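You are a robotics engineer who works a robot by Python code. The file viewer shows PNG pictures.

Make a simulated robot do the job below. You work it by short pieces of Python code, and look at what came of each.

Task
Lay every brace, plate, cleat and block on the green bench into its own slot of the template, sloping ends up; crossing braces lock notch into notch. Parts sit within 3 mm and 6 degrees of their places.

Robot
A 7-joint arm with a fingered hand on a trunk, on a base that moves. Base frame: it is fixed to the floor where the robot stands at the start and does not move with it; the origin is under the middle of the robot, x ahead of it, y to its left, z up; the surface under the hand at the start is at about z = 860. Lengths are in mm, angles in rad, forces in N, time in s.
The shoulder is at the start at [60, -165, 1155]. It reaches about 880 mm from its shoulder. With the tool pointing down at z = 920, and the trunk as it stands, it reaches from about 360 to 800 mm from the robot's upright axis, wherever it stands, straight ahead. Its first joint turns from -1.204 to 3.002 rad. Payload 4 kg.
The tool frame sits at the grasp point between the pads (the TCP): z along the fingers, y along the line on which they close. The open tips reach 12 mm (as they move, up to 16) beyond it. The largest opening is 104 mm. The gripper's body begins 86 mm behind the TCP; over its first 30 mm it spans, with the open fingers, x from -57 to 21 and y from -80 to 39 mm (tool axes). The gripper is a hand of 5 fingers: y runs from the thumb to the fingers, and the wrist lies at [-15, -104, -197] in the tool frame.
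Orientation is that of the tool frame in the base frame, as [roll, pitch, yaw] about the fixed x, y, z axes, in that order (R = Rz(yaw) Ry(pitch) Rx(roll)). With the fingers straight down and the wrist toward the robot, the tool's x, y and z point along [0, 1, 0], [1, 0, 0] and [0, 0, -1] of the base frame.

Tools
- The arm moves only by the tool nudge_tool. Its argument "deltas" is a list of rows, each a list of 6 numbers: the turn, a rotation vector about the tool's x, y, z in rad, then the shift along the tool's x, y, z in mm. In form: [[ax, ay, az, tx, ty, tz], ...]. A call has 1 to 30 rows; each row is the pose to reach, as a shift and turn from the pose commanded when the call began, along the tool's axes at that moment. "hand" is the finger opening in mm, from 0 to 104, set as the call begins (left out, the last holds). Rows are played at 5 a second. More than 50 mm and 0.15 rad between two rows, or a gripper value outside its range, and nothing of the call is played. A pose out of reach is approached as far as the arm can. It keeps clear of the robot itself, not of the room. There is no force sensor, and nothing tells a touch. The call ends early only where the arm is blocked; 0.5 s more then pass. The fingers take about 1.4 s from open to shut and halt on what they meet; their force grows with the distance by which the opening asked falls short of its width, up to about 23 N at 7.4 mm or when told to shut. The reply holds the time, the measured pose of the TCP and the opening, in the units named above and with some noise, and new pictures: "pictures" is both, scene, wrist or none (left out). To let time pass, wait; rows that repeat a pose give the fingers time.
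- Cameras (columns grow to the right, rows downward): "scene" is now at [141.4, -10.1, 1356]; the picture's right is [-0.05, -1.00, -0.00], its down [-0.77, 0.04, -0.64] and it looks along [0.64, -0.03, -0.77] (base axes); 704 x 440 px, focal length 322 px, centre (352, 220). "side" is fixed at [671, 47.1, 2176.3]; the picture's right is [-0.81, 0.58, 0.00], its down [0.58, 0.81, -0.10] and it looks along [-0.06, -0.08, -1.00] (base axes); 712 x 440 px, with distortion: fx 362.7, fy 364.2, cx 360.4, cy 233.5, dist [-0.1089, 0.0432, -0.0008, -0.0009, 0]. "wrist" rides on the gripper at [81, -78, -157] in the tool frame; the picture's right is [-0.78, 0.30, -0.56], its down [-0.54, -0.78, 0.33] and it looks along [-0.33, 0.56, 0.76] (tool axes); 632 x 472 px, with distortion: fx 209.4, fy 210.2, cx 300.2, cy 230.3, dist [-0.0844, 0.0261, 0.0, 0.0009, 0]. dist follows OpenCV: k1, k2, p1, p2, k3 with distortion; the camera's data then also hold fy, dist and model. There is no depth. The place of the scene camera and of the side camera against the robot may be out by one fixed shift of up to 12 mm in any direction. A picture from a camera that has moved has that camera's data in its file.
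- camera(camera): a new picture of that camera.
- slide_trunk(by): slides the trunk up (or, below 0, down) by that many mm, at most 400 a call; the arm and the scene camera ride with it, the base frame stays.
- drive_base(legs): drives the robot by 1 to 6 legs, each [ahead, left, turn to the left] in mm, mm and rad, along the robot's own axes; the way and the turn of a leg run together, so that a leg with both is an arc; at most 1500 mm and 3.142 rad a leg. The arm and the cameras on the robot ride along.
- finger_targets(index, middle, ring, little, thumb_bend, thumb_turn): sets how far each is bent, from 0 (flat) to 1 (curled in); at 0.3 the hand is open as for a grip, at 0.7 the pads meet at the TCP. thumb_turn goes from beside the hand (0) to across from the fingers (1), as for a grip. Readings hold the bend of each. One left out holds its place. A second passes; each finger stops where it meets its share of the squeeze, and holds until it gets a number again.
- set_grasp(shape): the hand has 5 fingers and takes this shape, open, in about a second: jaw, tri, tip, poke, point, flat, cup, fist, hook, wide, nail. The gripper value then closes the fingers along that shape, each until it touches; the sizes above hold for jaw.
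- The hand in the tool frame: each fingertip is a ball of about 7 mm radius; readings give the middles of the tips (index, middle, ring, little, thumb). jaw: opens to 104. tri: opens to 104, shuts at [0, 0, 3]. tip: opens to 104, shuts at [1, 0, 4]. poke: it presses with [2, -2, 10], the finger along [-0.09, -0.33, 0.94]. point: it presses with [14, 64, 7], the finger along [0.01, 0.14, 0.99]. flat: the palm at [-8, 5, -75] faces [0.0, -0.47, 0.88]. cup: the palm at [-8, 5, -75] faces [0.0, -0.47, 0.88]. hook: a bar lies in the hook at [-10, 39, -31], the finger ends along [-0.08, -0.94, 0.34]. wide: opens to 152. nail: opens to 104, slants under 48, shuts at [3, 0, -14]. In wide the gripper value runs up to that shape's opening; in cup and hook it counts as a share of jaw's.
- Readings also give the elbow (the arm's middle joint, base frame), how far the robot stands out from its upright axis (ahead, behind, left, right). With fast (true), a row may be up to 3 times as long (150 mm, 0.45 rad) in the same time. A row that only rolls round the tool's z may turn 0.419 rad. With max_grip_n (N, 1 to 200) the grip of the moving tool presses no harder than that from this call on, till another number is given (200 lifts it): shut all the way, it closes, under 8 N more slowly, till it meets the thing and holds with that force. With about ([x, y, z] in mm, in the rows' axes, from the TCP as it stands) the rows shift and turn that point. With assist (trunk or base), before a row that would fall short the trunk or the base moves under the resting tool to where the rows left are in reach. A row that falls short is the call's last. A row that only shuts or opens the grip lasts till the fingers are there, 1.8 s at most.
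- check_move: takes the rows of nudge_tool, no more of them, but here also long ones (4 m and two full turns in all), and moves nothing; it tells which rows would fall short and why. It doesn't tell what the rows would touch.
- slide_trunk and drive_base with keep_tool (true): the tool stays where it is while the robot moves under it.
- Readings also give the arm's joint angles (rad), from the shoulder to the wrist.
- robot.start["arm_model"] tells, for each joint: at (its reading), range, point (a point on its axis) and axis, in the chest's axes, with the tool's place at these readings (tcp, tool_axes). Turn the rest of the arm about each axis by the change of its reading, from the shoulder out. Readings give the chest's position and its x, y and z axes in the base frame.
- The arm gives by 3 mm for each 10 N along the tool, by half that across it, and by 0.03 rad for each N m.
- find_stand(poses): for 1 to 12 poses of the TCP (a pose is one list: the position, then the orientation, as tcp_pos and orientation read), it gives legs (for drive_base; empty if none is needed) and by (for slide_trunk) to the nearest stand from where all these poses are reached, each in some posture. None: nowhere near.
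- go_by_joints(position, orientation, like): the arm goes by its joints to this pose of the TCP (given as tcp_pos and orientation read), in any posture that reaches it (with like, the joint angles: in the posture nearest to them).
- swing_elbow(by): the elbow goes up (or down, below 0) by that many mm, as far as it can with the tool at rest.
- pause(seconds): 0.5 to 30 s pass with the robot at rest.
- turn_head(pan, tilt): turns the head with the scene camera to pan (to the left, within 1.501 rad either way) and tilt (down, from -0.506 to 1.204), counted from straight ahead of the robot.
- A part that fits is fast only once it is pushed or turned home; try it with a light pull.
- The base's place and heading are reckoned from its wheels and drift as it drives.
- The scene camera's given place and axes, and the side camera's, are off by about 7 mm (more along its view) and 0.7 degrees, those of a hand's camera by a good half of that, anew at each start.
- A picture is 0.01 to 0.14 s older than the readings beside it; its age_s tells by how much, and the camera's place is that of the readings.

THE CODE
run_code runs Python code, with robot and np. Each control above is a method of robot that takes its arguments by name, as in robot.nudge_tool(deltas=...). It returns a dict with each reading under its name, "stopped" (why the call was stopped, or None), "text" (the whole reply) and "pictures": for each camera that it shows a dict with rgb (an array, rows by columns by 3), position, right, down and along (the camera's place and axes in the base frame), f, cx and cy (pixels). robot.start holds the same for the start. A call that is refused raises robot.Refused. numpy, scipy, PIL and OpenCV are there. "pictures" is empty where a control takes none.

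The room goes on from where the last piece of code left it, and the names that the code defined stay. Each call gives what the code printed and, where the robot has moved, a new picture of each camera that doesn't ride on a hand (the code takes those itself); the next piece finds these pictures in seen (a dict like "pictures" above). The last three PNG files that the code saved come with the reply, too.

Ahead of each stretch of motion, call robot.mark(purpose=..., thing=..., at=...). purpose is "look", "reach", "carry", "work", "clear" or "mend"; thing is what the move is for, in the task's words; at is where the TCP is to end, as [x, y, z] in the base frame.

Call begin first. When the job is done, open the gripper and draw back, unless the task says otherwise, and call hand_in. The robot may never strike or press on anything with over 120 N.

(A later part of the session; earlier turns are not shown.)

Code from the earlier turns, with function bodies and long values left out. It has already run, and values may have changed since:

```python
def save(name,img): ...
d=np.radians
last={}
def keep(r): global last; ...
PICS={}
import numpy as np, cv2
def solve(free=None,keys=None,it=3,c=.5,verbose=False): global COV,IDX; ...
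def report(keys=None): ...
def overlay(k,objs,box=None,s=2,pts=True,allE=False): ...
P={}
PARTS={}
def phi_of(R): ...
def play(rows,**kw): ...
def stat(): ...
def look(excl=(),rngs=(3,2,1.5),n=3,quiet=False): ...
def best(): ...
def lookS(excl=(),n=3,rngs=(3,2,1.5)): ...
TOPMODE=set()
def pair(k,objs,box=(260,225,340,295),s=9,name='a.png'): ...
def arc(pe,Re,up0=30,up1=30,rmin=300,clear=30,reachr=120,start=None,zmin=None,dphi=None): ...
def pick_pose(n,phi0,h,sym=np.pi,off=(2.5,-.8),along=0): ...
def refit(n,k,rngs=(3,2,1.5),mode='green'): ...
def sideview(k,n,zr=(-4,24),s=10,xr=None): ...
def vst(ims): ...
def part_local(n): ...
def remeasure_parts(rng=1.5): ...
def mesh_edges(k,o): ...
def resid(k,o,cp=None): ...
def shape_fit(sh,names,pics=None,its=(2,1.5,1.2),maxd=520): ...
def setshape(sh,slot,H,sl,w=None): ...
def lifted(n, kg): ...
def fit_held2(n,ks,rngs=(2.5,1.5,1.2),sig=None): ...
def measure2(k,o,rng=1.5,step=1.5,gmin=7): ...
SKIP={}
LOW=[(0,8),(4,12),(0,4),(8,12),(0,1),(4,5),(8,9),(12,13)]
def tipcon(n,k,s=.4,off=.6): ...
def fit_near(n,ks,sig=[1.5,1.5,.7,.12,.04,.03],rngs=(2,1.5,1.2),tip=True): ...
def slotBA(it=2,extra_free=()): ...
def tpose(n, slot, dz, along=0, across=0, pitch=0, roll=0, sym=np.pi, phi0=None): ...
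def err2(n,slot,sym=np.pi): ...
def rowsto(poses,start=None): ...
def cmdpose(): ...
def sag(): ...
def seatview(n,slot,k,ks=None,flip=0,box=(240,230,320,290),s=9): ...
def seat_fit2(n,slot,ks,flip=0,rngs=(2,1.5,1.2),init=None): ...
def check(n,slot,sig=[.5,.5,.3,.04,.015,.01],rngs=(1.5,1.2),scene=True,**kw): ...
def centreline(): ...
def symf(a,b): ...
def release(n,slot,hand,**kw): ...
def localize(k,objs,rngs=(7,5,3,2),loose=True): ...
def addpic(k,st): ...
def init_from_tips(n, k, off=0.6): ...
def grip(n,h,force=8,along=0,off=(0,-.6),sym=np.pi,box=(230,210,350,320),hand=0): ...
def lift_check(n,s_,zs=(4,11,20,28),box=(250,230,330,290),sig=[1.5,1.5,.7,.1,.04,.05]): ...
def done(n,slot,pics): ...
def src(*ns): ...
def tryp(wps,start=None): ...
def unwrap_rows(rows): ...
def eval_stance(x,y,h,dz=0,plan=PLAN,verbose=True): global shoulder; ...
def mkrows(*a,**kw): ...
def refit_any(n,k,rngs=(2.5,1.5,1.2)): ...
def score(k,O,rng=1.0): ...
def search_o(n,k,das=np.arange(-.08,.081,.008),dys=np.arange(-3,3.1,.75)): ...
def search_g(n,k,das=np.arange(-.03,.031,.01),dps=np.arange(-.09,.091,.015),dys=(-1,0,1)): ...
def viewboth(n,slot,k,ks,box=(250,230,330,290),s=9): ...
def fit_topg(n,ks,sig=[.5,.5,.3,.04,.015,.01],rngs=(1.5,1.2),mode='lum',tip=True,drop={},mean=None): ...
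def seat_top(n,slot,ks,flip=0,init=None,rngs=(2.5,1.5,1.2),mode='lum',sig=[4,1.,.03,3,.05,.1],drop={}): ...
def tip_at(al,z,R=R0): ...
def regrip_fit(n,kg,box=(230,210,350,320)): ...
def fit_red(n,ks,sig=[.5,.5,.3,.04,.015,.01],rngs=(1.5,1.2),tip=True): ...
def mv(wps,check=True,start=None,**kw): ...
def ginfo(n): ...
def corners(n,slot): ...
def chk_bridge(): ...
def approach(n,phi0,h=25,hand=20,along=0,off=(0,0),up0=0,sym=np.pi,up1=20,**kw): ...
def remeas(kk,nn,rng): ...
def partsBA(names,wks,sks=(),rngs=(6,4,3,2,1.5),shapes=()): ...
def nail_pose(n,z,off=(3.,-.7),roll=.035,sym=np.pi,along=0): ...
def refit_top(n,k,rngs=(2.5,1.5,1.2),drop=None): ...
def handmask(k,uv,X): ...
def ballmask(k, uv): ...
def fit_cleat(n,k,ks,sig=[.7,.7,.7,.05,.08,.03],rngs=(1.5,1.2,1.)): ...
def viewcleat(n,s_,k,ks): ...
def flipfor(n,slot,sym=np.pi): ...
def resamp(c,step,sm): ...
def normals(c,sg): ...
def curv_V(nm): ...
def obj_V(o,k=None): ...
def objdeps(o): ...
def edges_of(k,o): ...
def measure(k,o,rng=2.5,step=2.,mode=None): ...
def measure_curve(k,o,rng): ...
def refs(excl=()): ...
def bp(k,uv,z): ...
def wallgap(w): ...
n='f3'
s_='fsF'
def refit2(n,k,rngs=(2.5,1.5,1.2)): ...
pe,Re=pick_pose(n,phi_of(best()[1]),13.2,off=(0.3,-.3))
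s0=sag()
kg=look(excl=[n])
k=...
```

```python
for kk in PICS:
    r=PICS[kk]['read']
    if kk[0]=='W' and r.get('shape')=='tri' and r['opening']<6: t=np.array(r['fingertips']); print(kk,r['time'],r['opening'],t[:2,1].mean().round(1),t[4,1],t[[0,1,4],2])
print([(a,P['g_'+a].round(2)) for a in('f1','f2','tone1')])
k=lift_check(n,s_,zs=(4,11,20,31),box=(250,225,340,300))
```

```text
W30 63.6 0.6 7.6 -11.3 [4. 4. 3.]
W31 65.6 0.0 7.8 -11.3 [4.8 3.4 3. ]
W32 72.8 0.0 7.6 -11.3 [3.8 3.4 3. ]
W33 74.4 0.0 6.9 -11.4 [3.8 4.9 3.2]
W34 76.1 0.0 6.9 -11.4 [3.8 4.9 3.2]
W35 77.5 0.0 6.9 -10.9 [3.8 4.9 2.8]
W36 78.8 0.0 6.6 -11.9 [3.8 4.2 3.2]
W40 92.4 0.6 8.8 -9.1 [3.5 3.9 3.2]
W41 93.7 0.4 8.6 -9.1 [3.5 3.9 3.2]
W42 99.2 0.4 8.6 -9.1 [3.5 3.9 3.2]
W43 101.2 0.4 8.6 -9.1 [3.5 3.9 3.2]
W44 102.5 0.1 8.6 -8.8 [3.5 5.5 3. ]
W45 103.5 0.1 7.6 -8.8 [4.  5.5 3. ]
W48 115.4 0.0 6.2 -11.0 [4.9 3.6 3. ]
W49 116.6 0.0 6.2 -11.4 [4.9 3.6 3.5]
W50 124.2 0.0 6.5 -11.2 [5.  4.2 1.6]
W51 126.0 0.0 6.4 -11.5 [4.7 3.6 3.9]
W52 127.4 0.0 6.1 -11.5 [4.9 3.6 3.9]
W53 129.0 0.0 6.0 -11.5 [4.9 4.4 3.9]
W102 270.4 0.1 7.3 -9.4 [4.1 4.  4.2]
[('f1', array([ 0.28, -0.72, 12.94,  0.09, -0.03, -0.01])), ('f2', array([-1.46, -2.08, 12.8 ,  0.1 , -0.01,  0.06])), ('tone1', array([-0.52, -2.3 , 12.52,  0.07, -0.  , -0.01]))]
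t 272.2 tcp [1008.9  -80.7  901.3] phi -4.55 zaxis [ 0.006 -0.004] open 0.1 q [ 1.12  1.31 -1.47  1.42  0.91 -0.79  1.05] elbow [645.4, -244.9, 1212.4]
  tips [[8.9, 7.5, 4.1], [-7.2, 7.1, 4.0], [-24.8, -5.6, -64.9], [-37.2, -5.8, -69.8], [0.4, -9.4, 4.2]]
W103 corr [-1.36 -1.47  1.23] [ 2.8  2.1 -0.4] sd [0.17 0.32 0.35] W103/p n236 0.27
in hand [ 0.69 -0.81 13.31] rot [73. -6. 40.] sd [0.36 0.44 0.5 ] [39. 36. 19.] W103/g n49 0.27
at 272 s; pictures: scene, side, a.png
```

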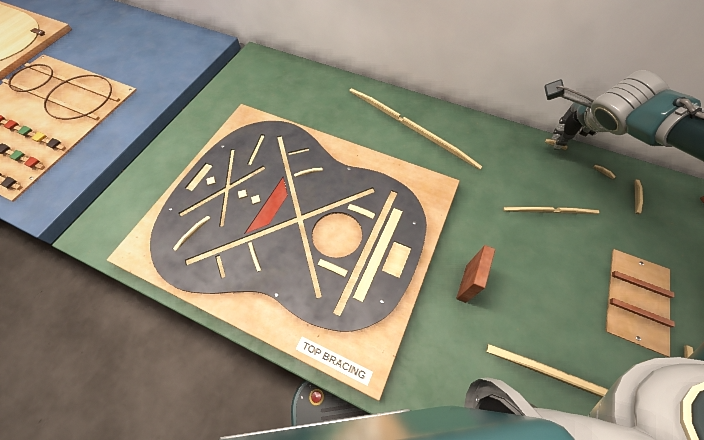

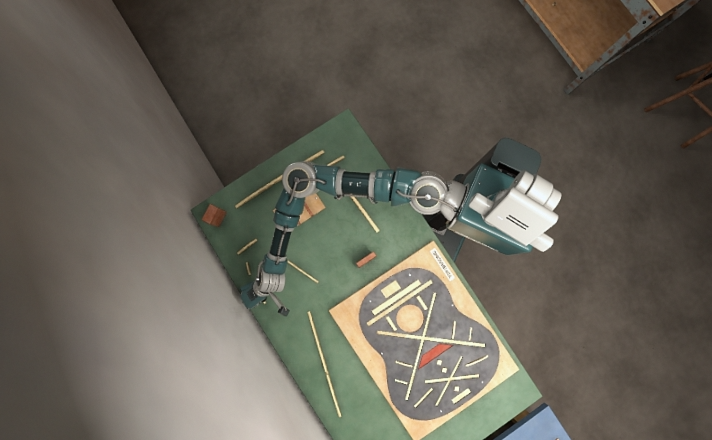

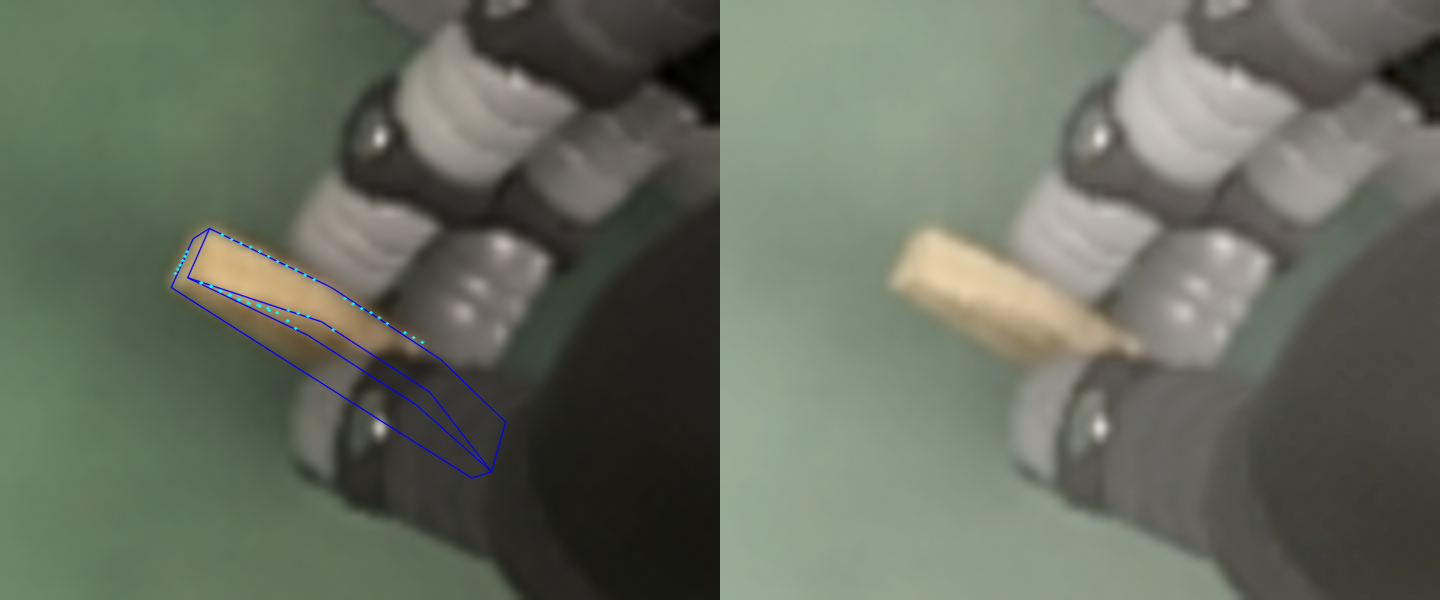

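```python
PIT=.20; ROL=.05
pe,Re=tpose(n,s_,4+6+23*PIT,0,0,PIT,ROL,phi0=d(39)); w=arc(pe,Re,up0=0,up1=15); print(wallgap(w),Re[:,2])
mv(w); stat()
k,ks,e=check(n,s_,sig=[1.5,1.5,.7,.06,.04,.05],rngs=(2.5,1.5,1.2),scene=False,box=(250,225,330,295))
```

```text
[ 19.  28.  39.  54.  71.  91. 114. 139. 167. 197. 229. 241. 241.] [ 0.138 -0.134 -0.981]
23 rows
t 277.2 tcp [777.1 449.3 905.9] phi 41.60 zaxis [ 0.141 -0.129] open 0.1 q [ 1.25  0.28 -1.6   1.47  0.58 -1.26  1.11] elbow [710.5, 78.0, 1157.7]
  tips [[8.9, 7.5, 4.1], [-9.2, 7.1, 3.4], [-24.7, -5.0, -65.6], [-37.2, -5.8, -69.8], [0.4, -9.4, 4.2]]
W104 corr [-2.04 -2.09 -0.94] [-1.3 -1.6  0.4] sd [0.04 0.04 0.04] W104/p n130 0.33; W104/s n922 0.14
in hand [ 0.39 -0.62 12.8 ] rot [53. -5. 43.] sd [0.47 0.4  0.5 ] [35. 35. 20.] W104/g n49 0.29
ERR along -0.29 across -0.19 (ends +-0.27/--0.10) h 12.83 (ends 8.25/17.41) yaw -3.7 pitch 197 roll 24
at 278 s; pictures: scene, side, a.png, c.png
```

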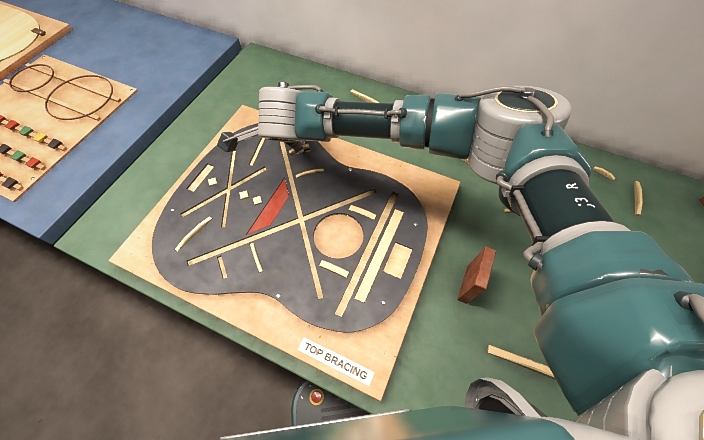

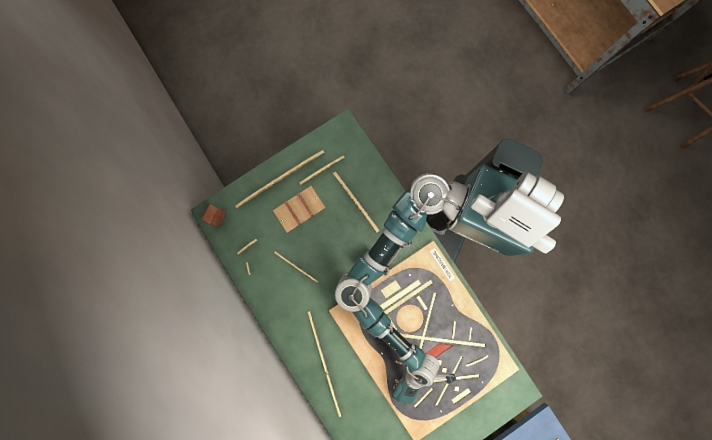

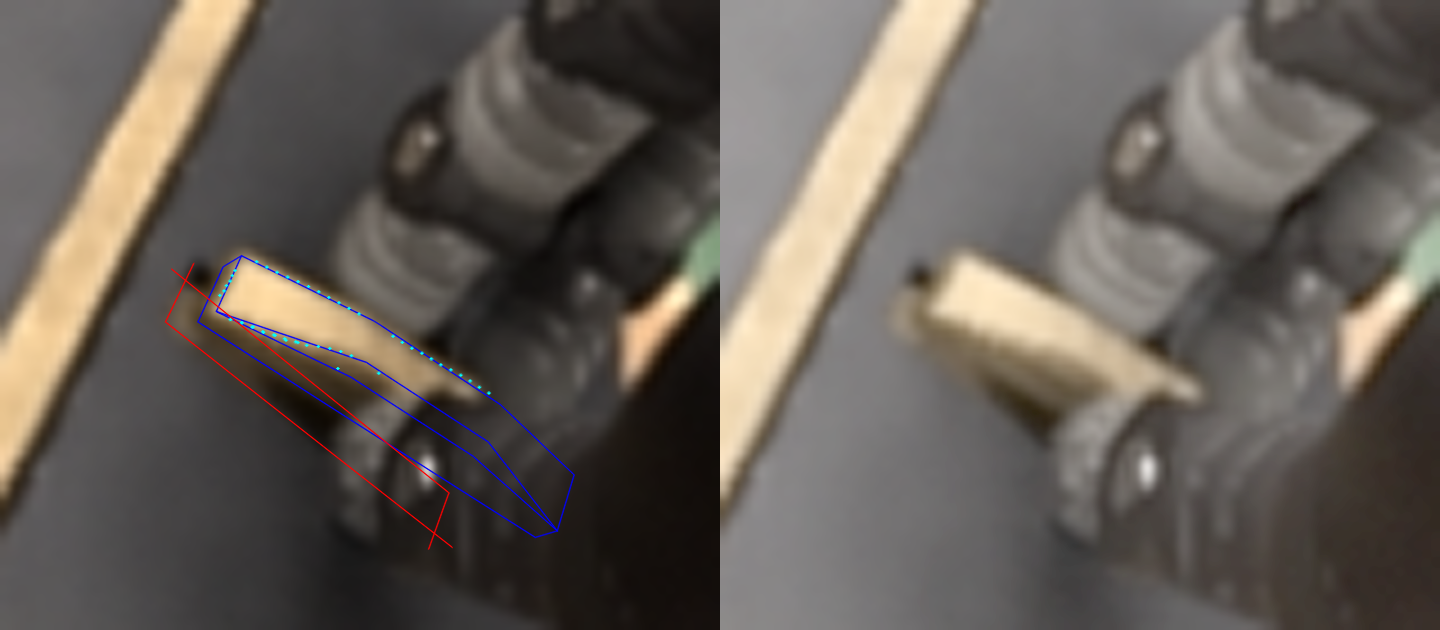

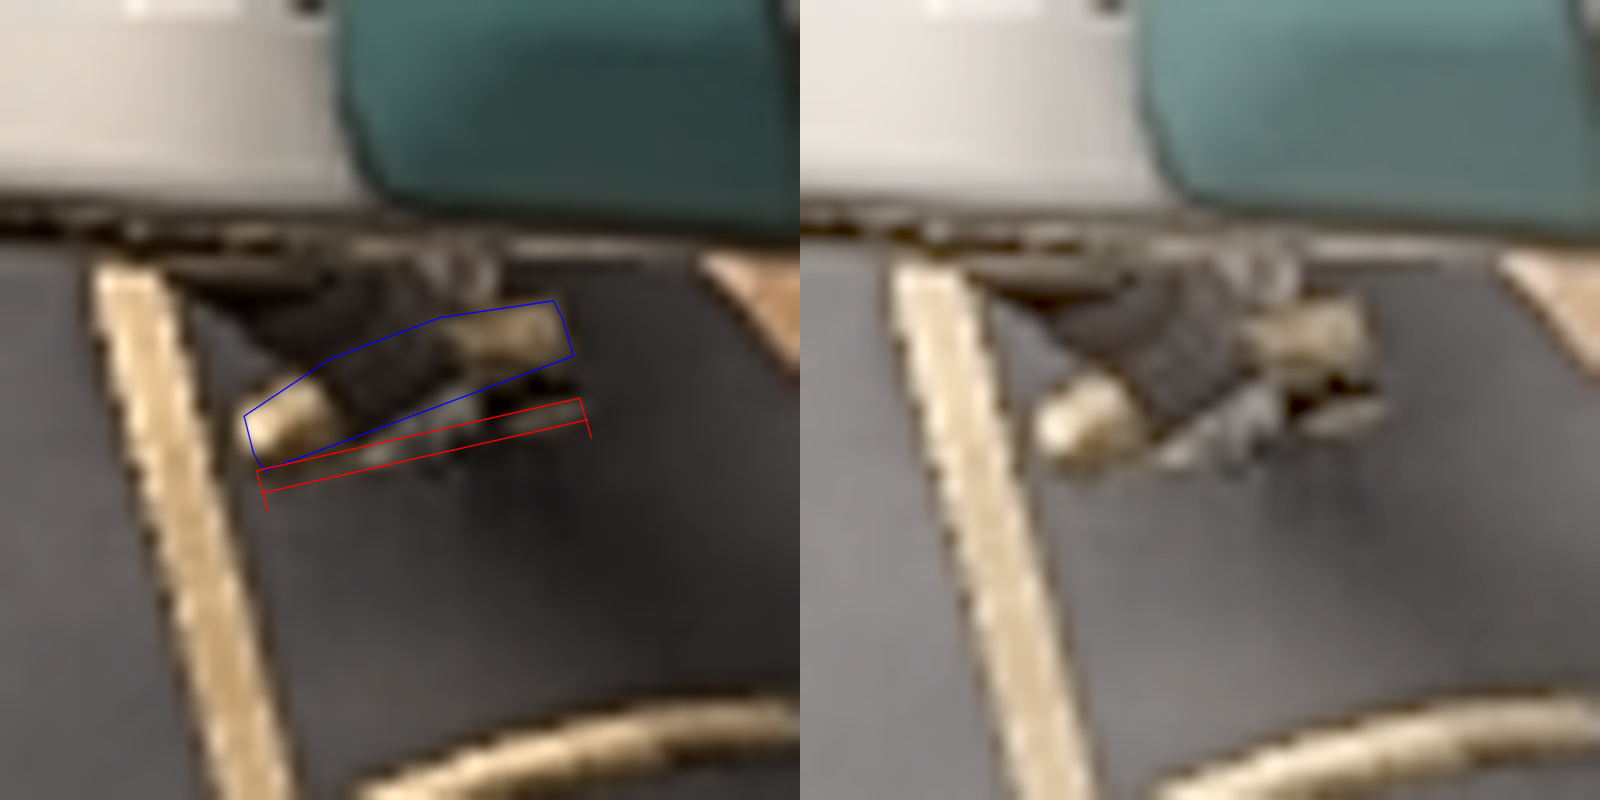

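```python
mv([tpose(n,s_,5+23*PIT,-.4,-.15,PIT,.03)],vmax=4,wmax=.04); stat()
k,ks,e=check(n,s_,sig=[.5,.5,.3,.03,.015,.015],box=(250,225,330,295))
```

```text
2 rows
t 278.5 tcp [776.7 448.3 902.3] phi 41.10 zaxis [ 0.131 -0.142] open 0.1 q [ 1.24  0.27 -1.6   1.45  0.59 -1.26  1.11] elbow [708.1, 82.3, 1155.2]
  tips [[8.9, 7.5, 4.1], [-9.2, 7.1, 3.4], [-24.7, -5.0, -65.6], [-37.2, -5.8, -69.8], [0.4, -9.4, 4.2]]
W105 corr [-2.58 -0.66 -1.38] [-1.5 -0.5  1.2] sd [0.04 0.04 0.04] W105/p n154 0.39; W105/s n929 0.14
in hand [ 0.47 -0.64 12.74] rot [52. -4. 44.] sd [0.22 0.23 0.26] [22. 13.  9.] W105/g n50 0.20; S71/g n24 0.38
ERR along -0.27 across -0.91 (ends +-0.81/--1.01) h 9.42 (ends 4.77/14.06) yaw 4.3 pitch 200 roll 35
at 279 s; pictures: scene, side, a.png, c.png
```

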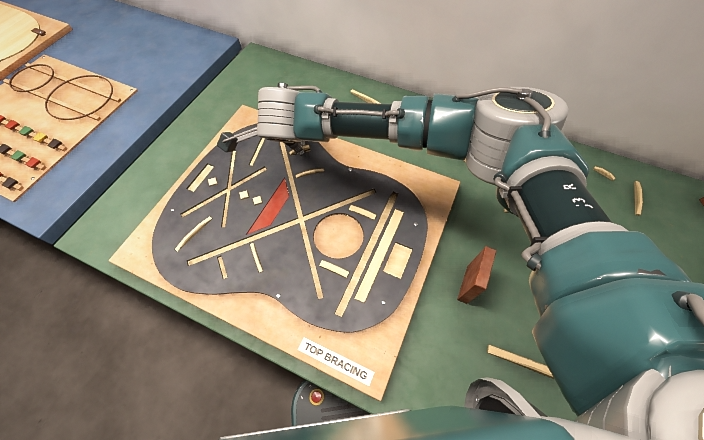

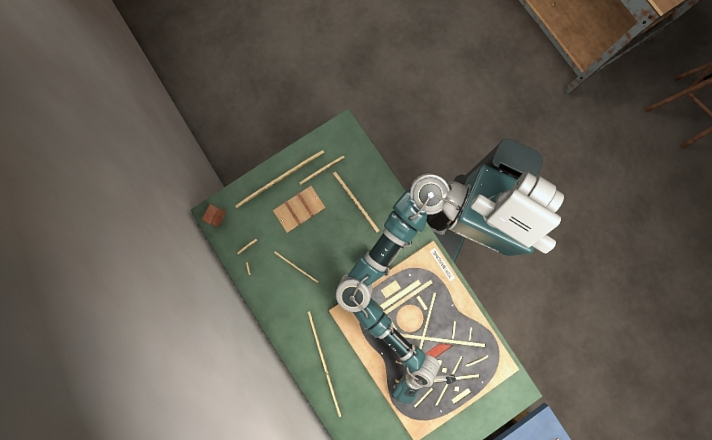

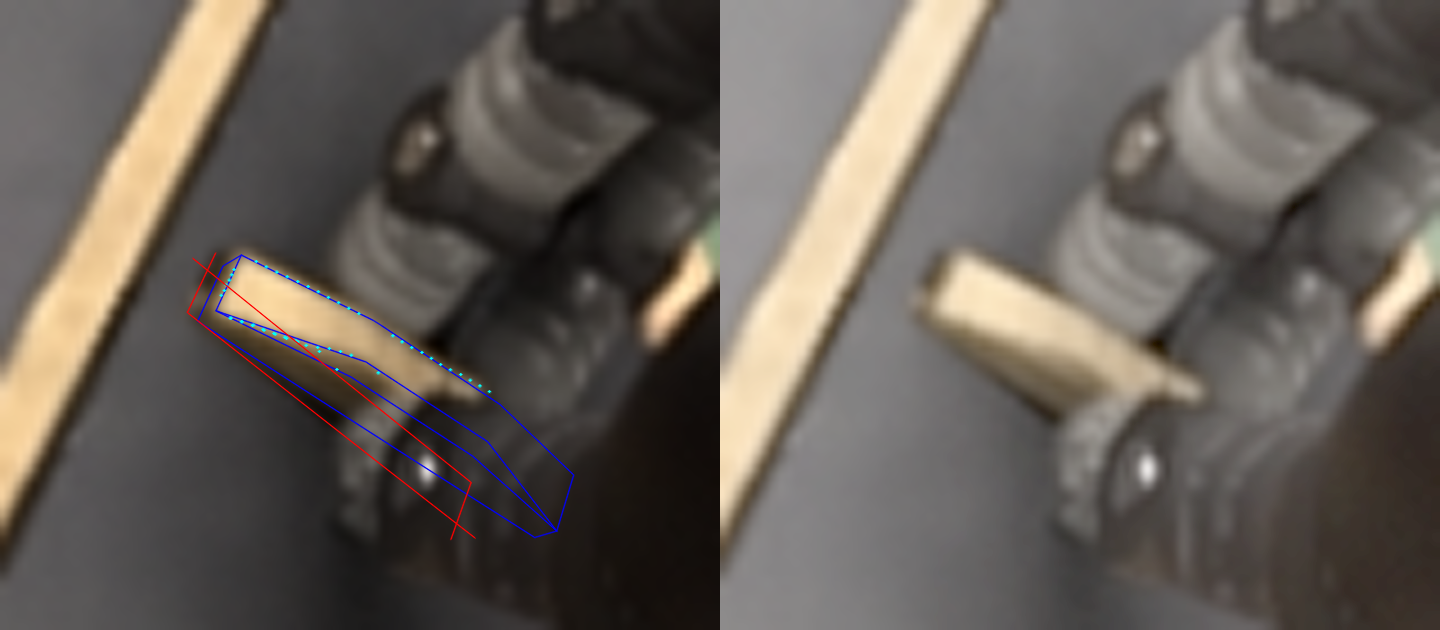

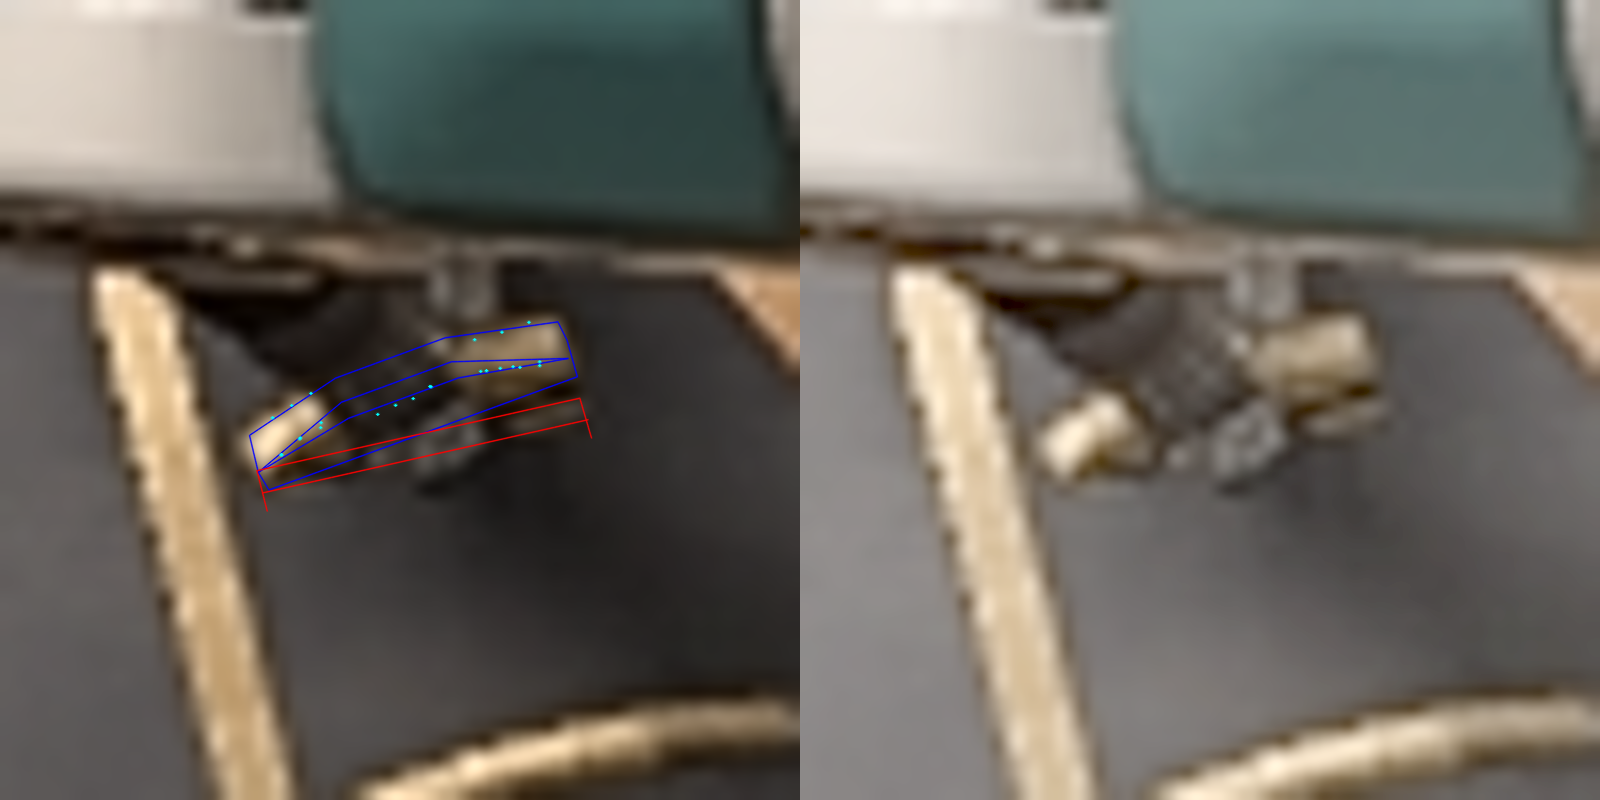

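```python
play(rowsto([tpose(n,s_,h_,a_,c_,PIT,.035) for h_,a_,c_ in((9.3,-.3,.1),(8.2,-.2,.05),(7.2,.1,0),(7.,.55,0))])); stat(); print(sag().round(1))
k,ks,e=check(n,s_,sig=[.5,.5,.3,.03,.03,.02],box=(250,225,330,295))
```

```text
t 280.5 tcp [775.5 449.8 900. ] phi 41.10 zaxis [ 0.131 -0.142] open 0.1 q [ 1.24  0.27 -1.6   1.45  0.59 -1.26  1.11] elbow [710.2, 85.1, 1152.1]
  tips [[8.9, 7.5, 4.1], [-9.2, 7.1, 3.4], [-24.7, -5.0, -65.6], [-37.2, -5.8, -69.8], [0.4, -9.4, 4.2]]
[-0.2  0.7  0.1]
W106 corr [-1.93 -1.85 -2.58] [-0.4 -1.7  0.4] sd [0.04 0.04 0.04] W106/p n148 0.44; W106/s n897 0.14
in hand [ 0.41 -0.73 12.67] rot [60. -3. 40.] sd [0.27 0.23 0.26] [23. 20. 12.] W106/g n47 0.26; S72/g n21 0.35
ERR along 0.26 across -0.24 (ends +-0.24/--0.25) h 7.97 (ends 3.35/12.60) yaw 0.3 pitch 198 roll 43
at 281 s; pictures: scene, side, a.png, c.png
```

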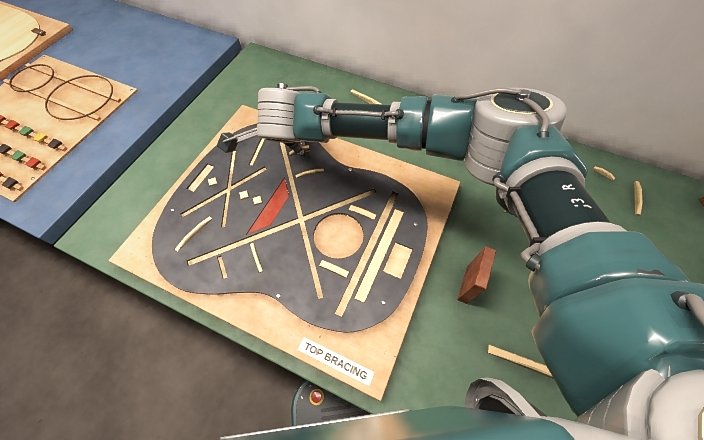

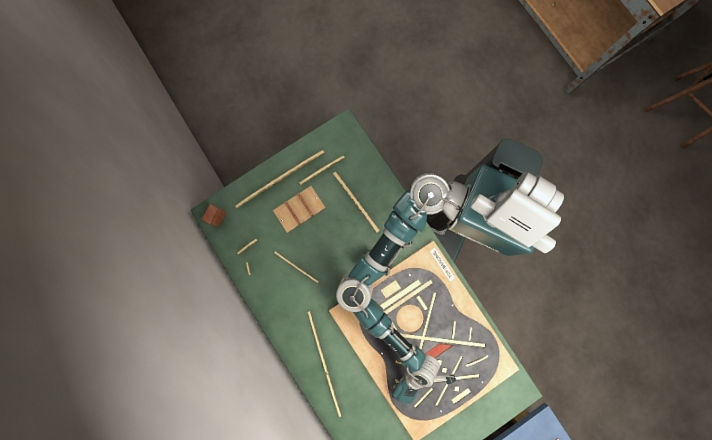

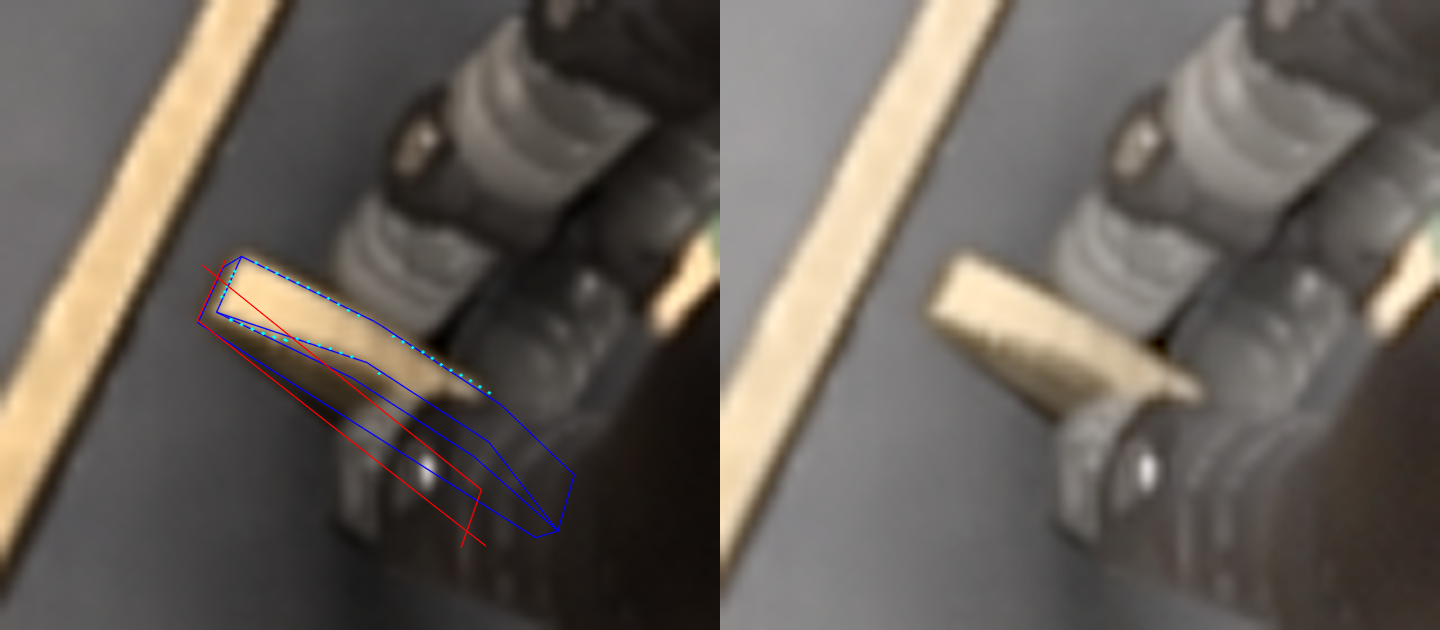

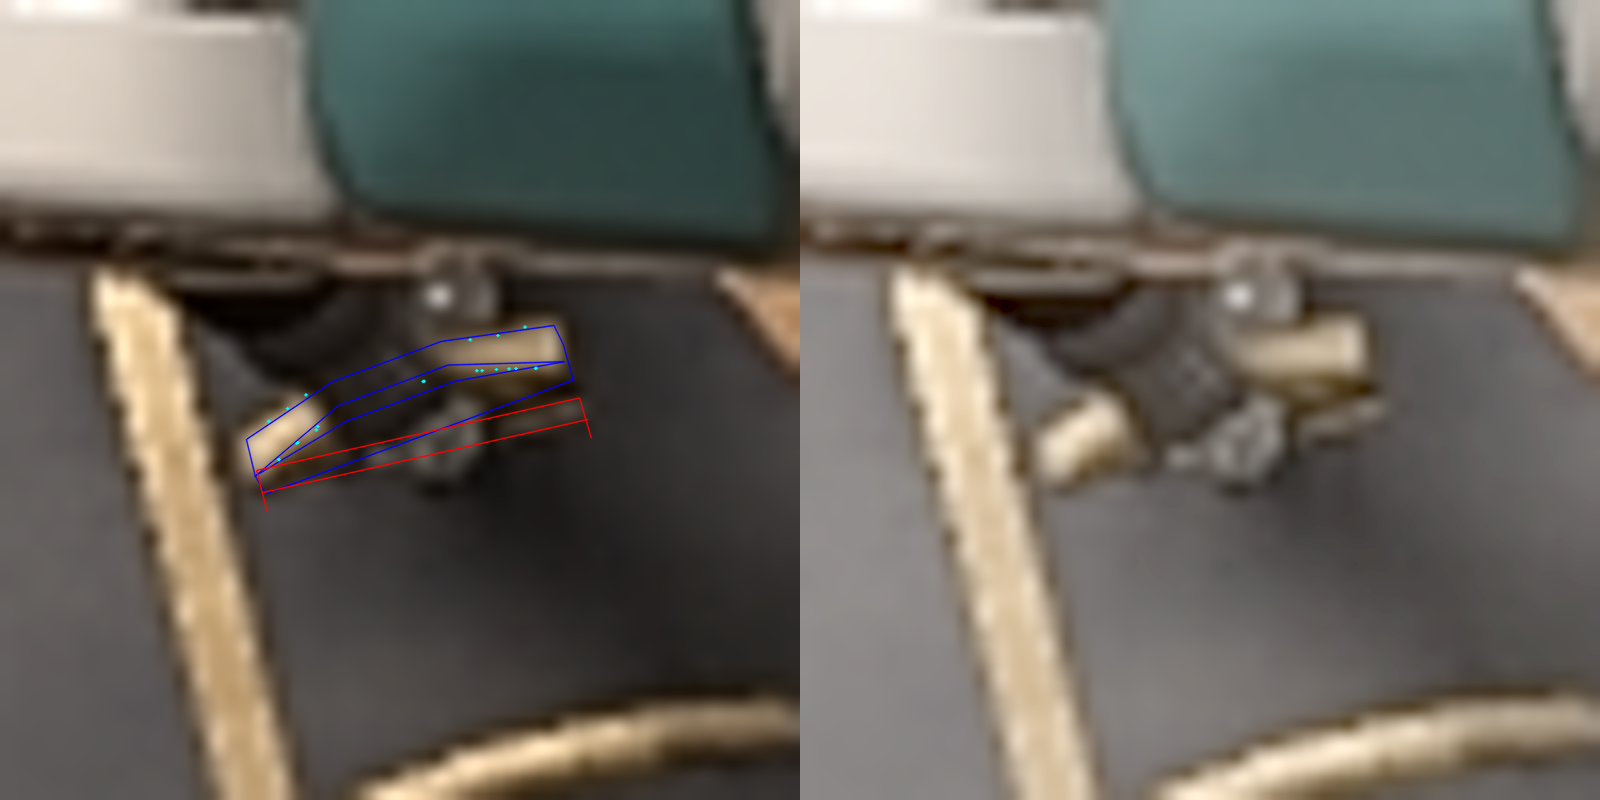

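```python
p0,R0=best(); play(rowsto([(p0+[0,0,-.9]+.1*R0[:,0]*[1,1,0],R0)])); print(sag().round(1))
k,ks,e=check(n,s_,sig=[.5,.5,.3,.03,.03,.02],box=(250,225,330,295))
```

```text
[-0.1  0.5  1.2]
W107 corr [-1.9  -1.8  -2.59] [-0.5 -1.3  0.8] sd [0.04 0.04 0.04] W107/p n151 0.40; W107/s n891 0.15
in hand [ 0.31 -0.95 12.53] rot [61. -7. 31.] sd [0.27 0.23 0.26] [22. 20. 12.] W107/g n49 0.23; S73/g n21 0.35
ERR along 0.23 across -0.03 (ends +-0.25/-0.18) h 7.85 (ends 3.16/12.54) yaw -9.2 pitch 201 roll 45
at 282 s; pictures: scene, side, a.png, c.png
```

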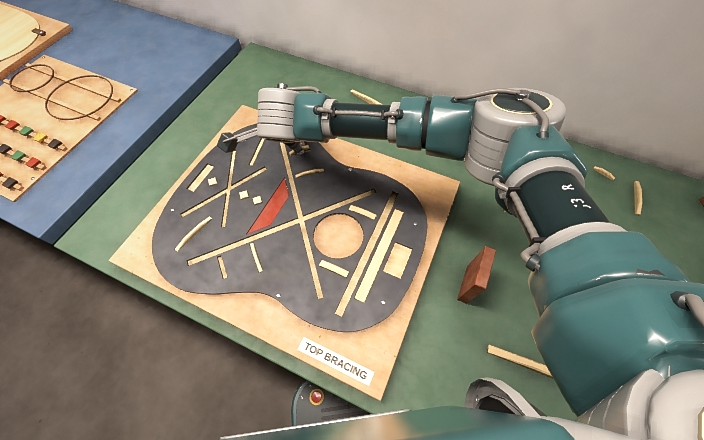

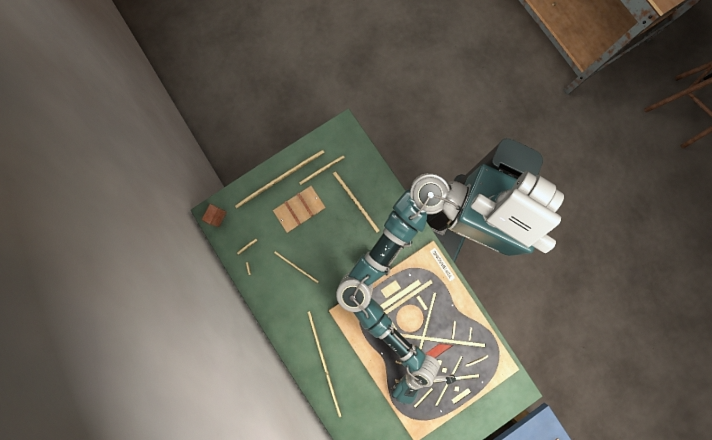

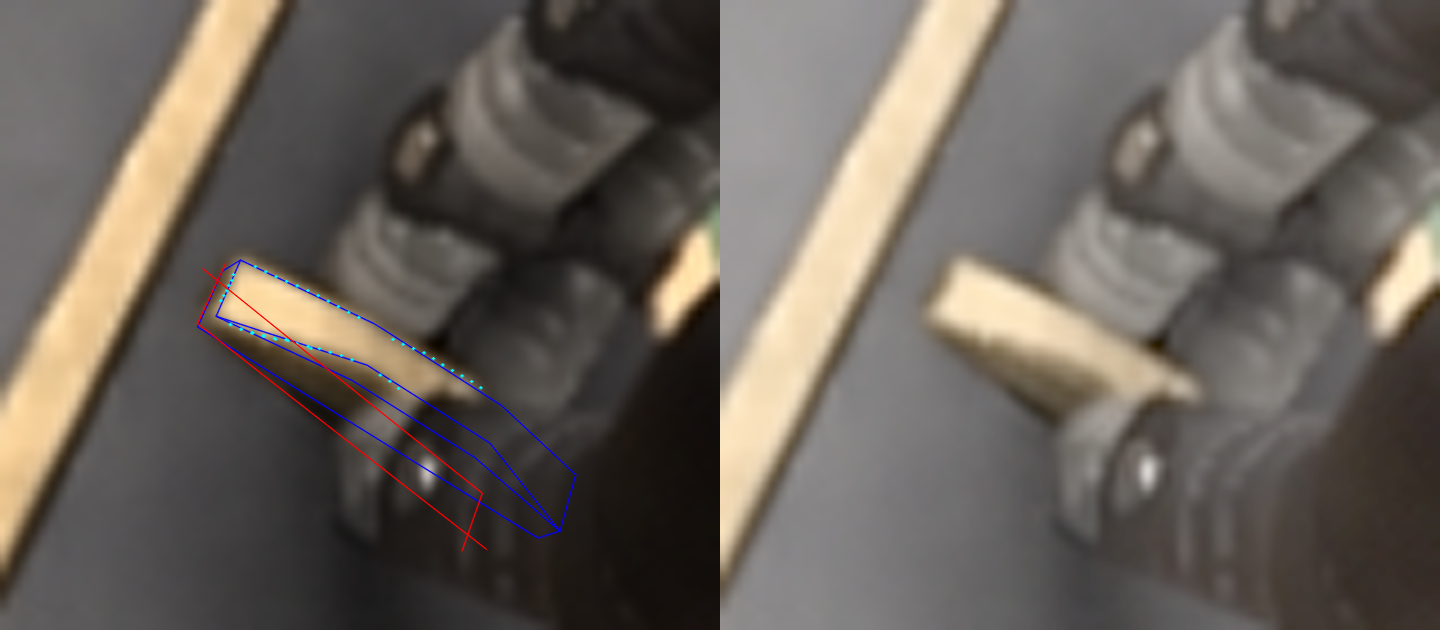

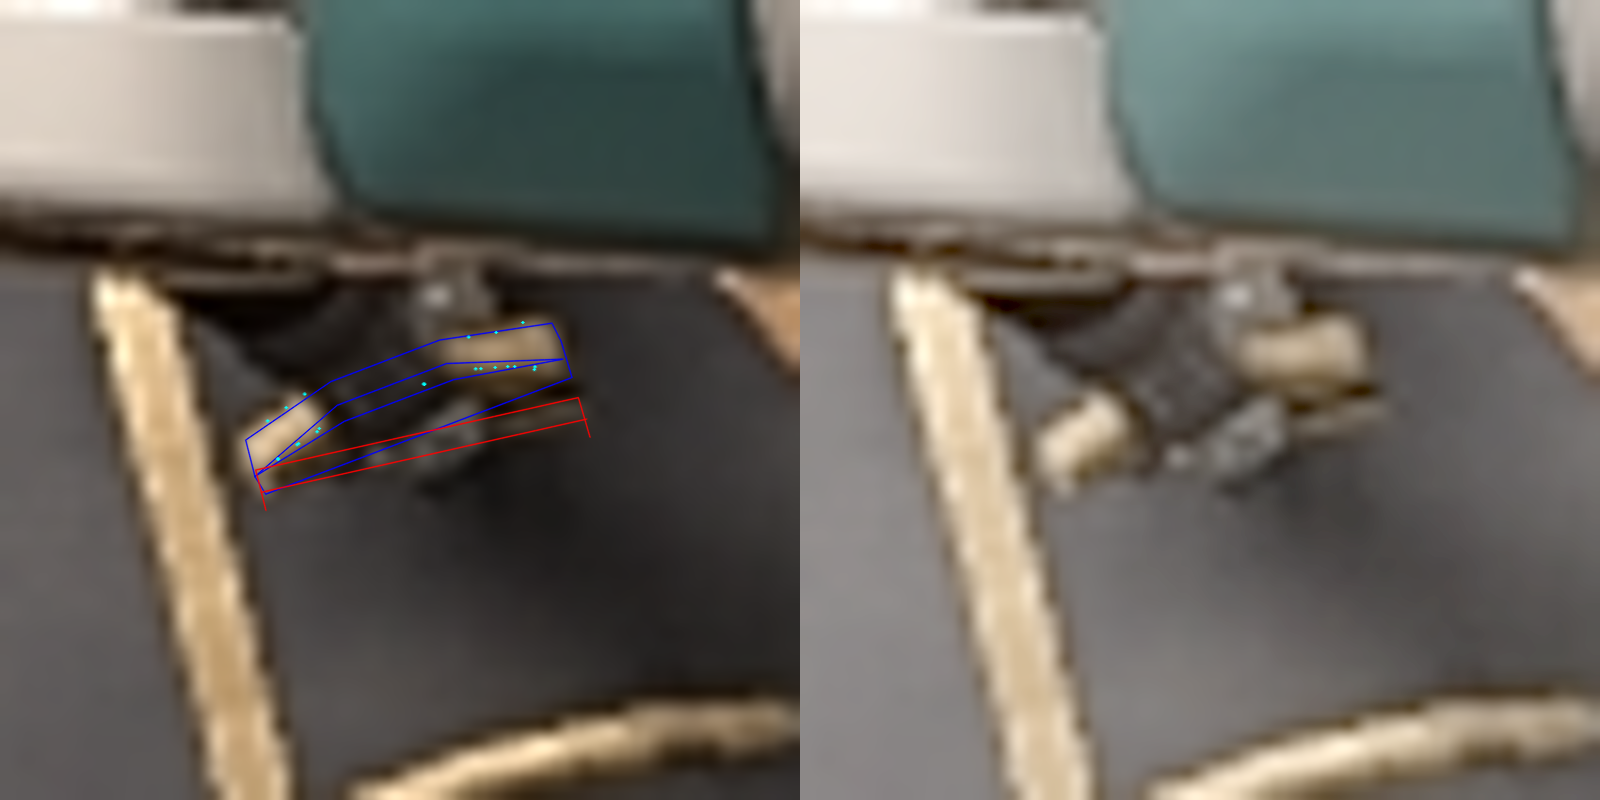

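```python
k,ks=release(n,s_,10,box=(250,225,330,295))
```

```text
t 283.1 tcp [776.6 450.2 899.5] phi 41.16 zaxis [ 0.132 -0.141] open 9.1 q [ 1.24  0.26 -1.6   1.44  0.59 -1.25  1.11] elbow [708.9, 85.0, 1151.4]
  tips [[9.2, 12.1, 2.8], [-8.2, 13.3, 3.8], [-24.7, -5.0, -65.6], [-37.2, -5.8, -69.8], [-1.2, -16.2, 4.0]]
W108 corr [-1.72 -2.97 -1.73] [-2.4 -0.7  0.7] sd [0.04 0.04 0.04] W108/p n145 0.42; W108/s n915 0.14
SEAT f3 along 0.50 across 0.30 dz 0.31 (ends 0.23 0.40) yaw 1 roll -2 sd dz 1.04 end 0.71 W108/p n56 0.13; S74/p n24 0.35
at 284 s; pictures: scene, side, a.png, c.png
```

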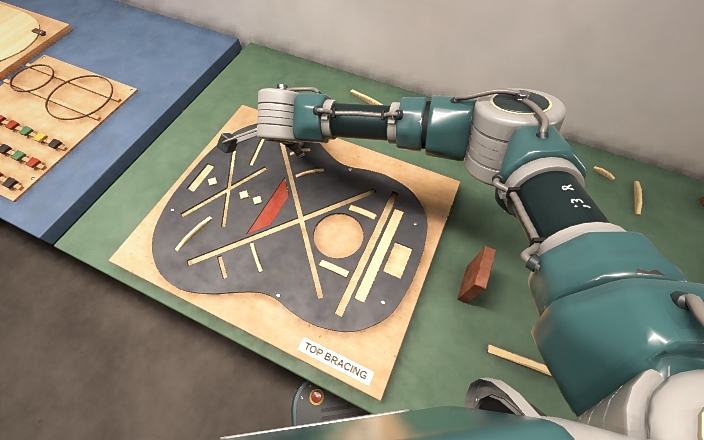

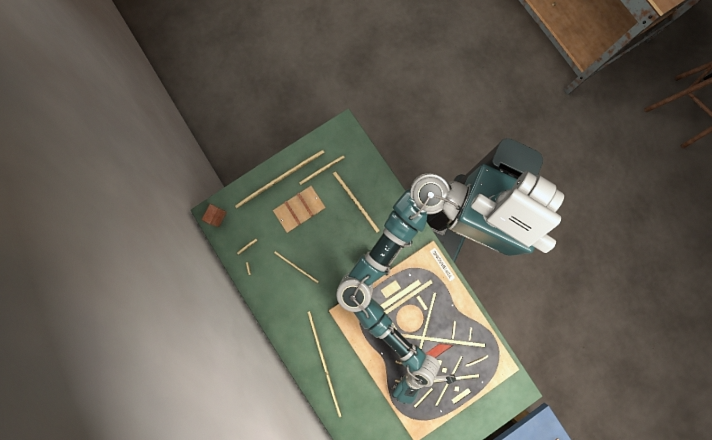

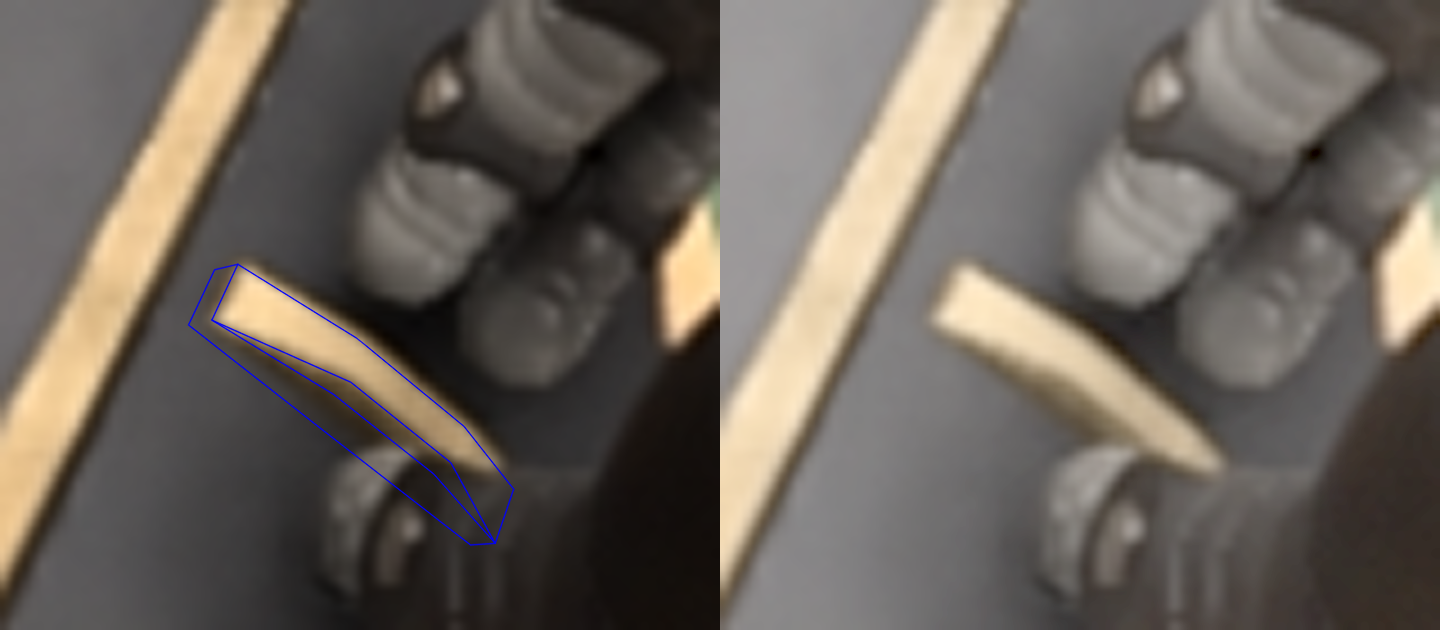

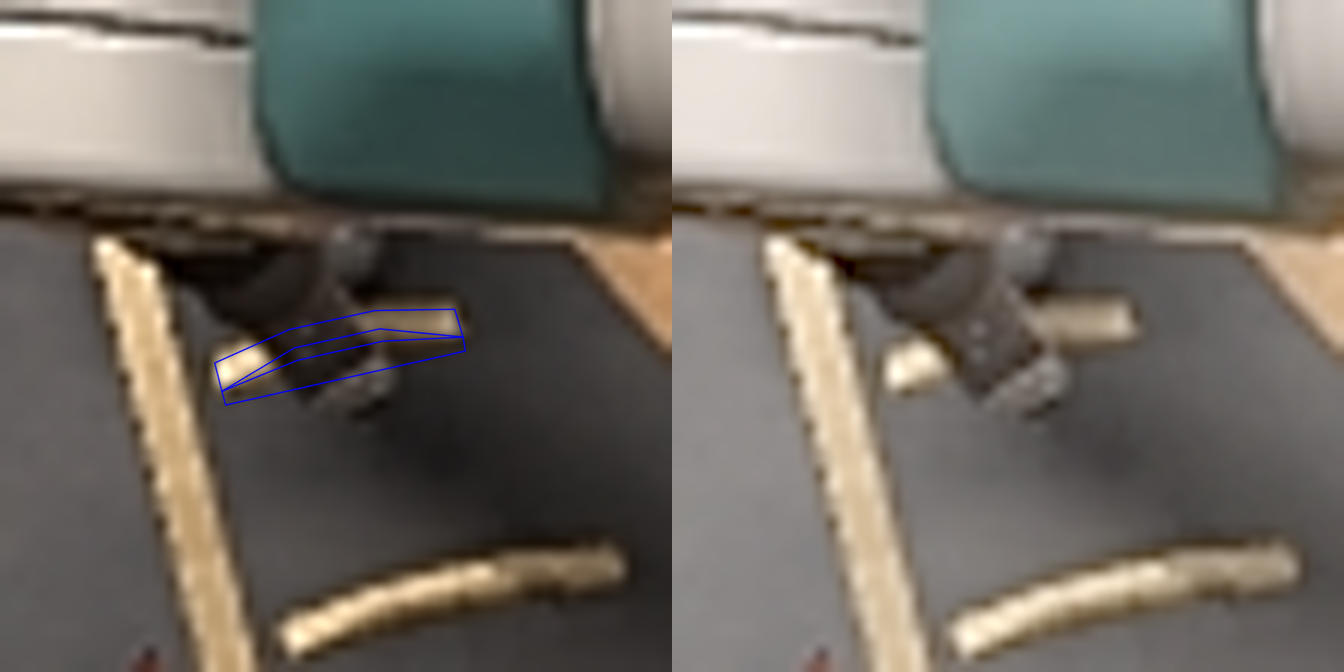

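```python
done(n,s_,[k,ks])
n='f4'; s_='fsN'
pe,Re=pick_pose(n,d(-22),26,off=(0,0)); print(wallgap(arc(pe,Re,up0=25,up1=20)))
k=approach(n,d(-22),h=26,hand=17,off=(0,0),up0=25)
ks=lookS()
save('a.png',overlay(k,refs(),None,2)); pair(k,[('p',n)],(240,220,330,300),8,'b.png'); print(best()[0])
O=seatview('f3','fsF',k,ks,box=(0,0,50,50),s=1); seat_fit2('f3','fsF',['W108',ks]); save('a.png',overlay(k,refs(),None,2))
```

```text
[242. 225. 189. 156. 127. 102.  80.  63.  49.  34.  22.  14.  11.  11.]
27 rows
t 290.1 tcp [1001.3 -198.9  886.3] phi -21.74 zaxis [-0.002  0.007] open 15.7 q [ 0.98  1.4  -1.41  1.31  0.92 -0.76  1.2 ] elbow [624.2, -270.1, 1220.4]
  tips [[9.7, 15.2, 4.0], [-7.4, 15.4, 3.7], [-25.3, -7.1, -54.7], [-37.0, -8.2, -62.1], [-0.2, -16.8, 3.3]]
W109 corr [-0.77 -0.32  1.09] [-0.8  0.5 -0.4] sd [0.24 0.4  0.45] W109/p n65 0.34
refit f4 [ 0.861  0.519 -0.003] W109/p n50 0.28
off [4.07 1.74 1.74]
[1001.95  -200.002  887.83 ]
SEAT f3 along 0.12 across -0.12 dz 1.05 (ends 1.00 1.09) yaw 0 roll -3 sd dz 0.99 end 0.70 W108/p n55 0.13; S75/p n29 0.35
at 291 s; pictures: scene, side, b.png, c.png, a.png
```

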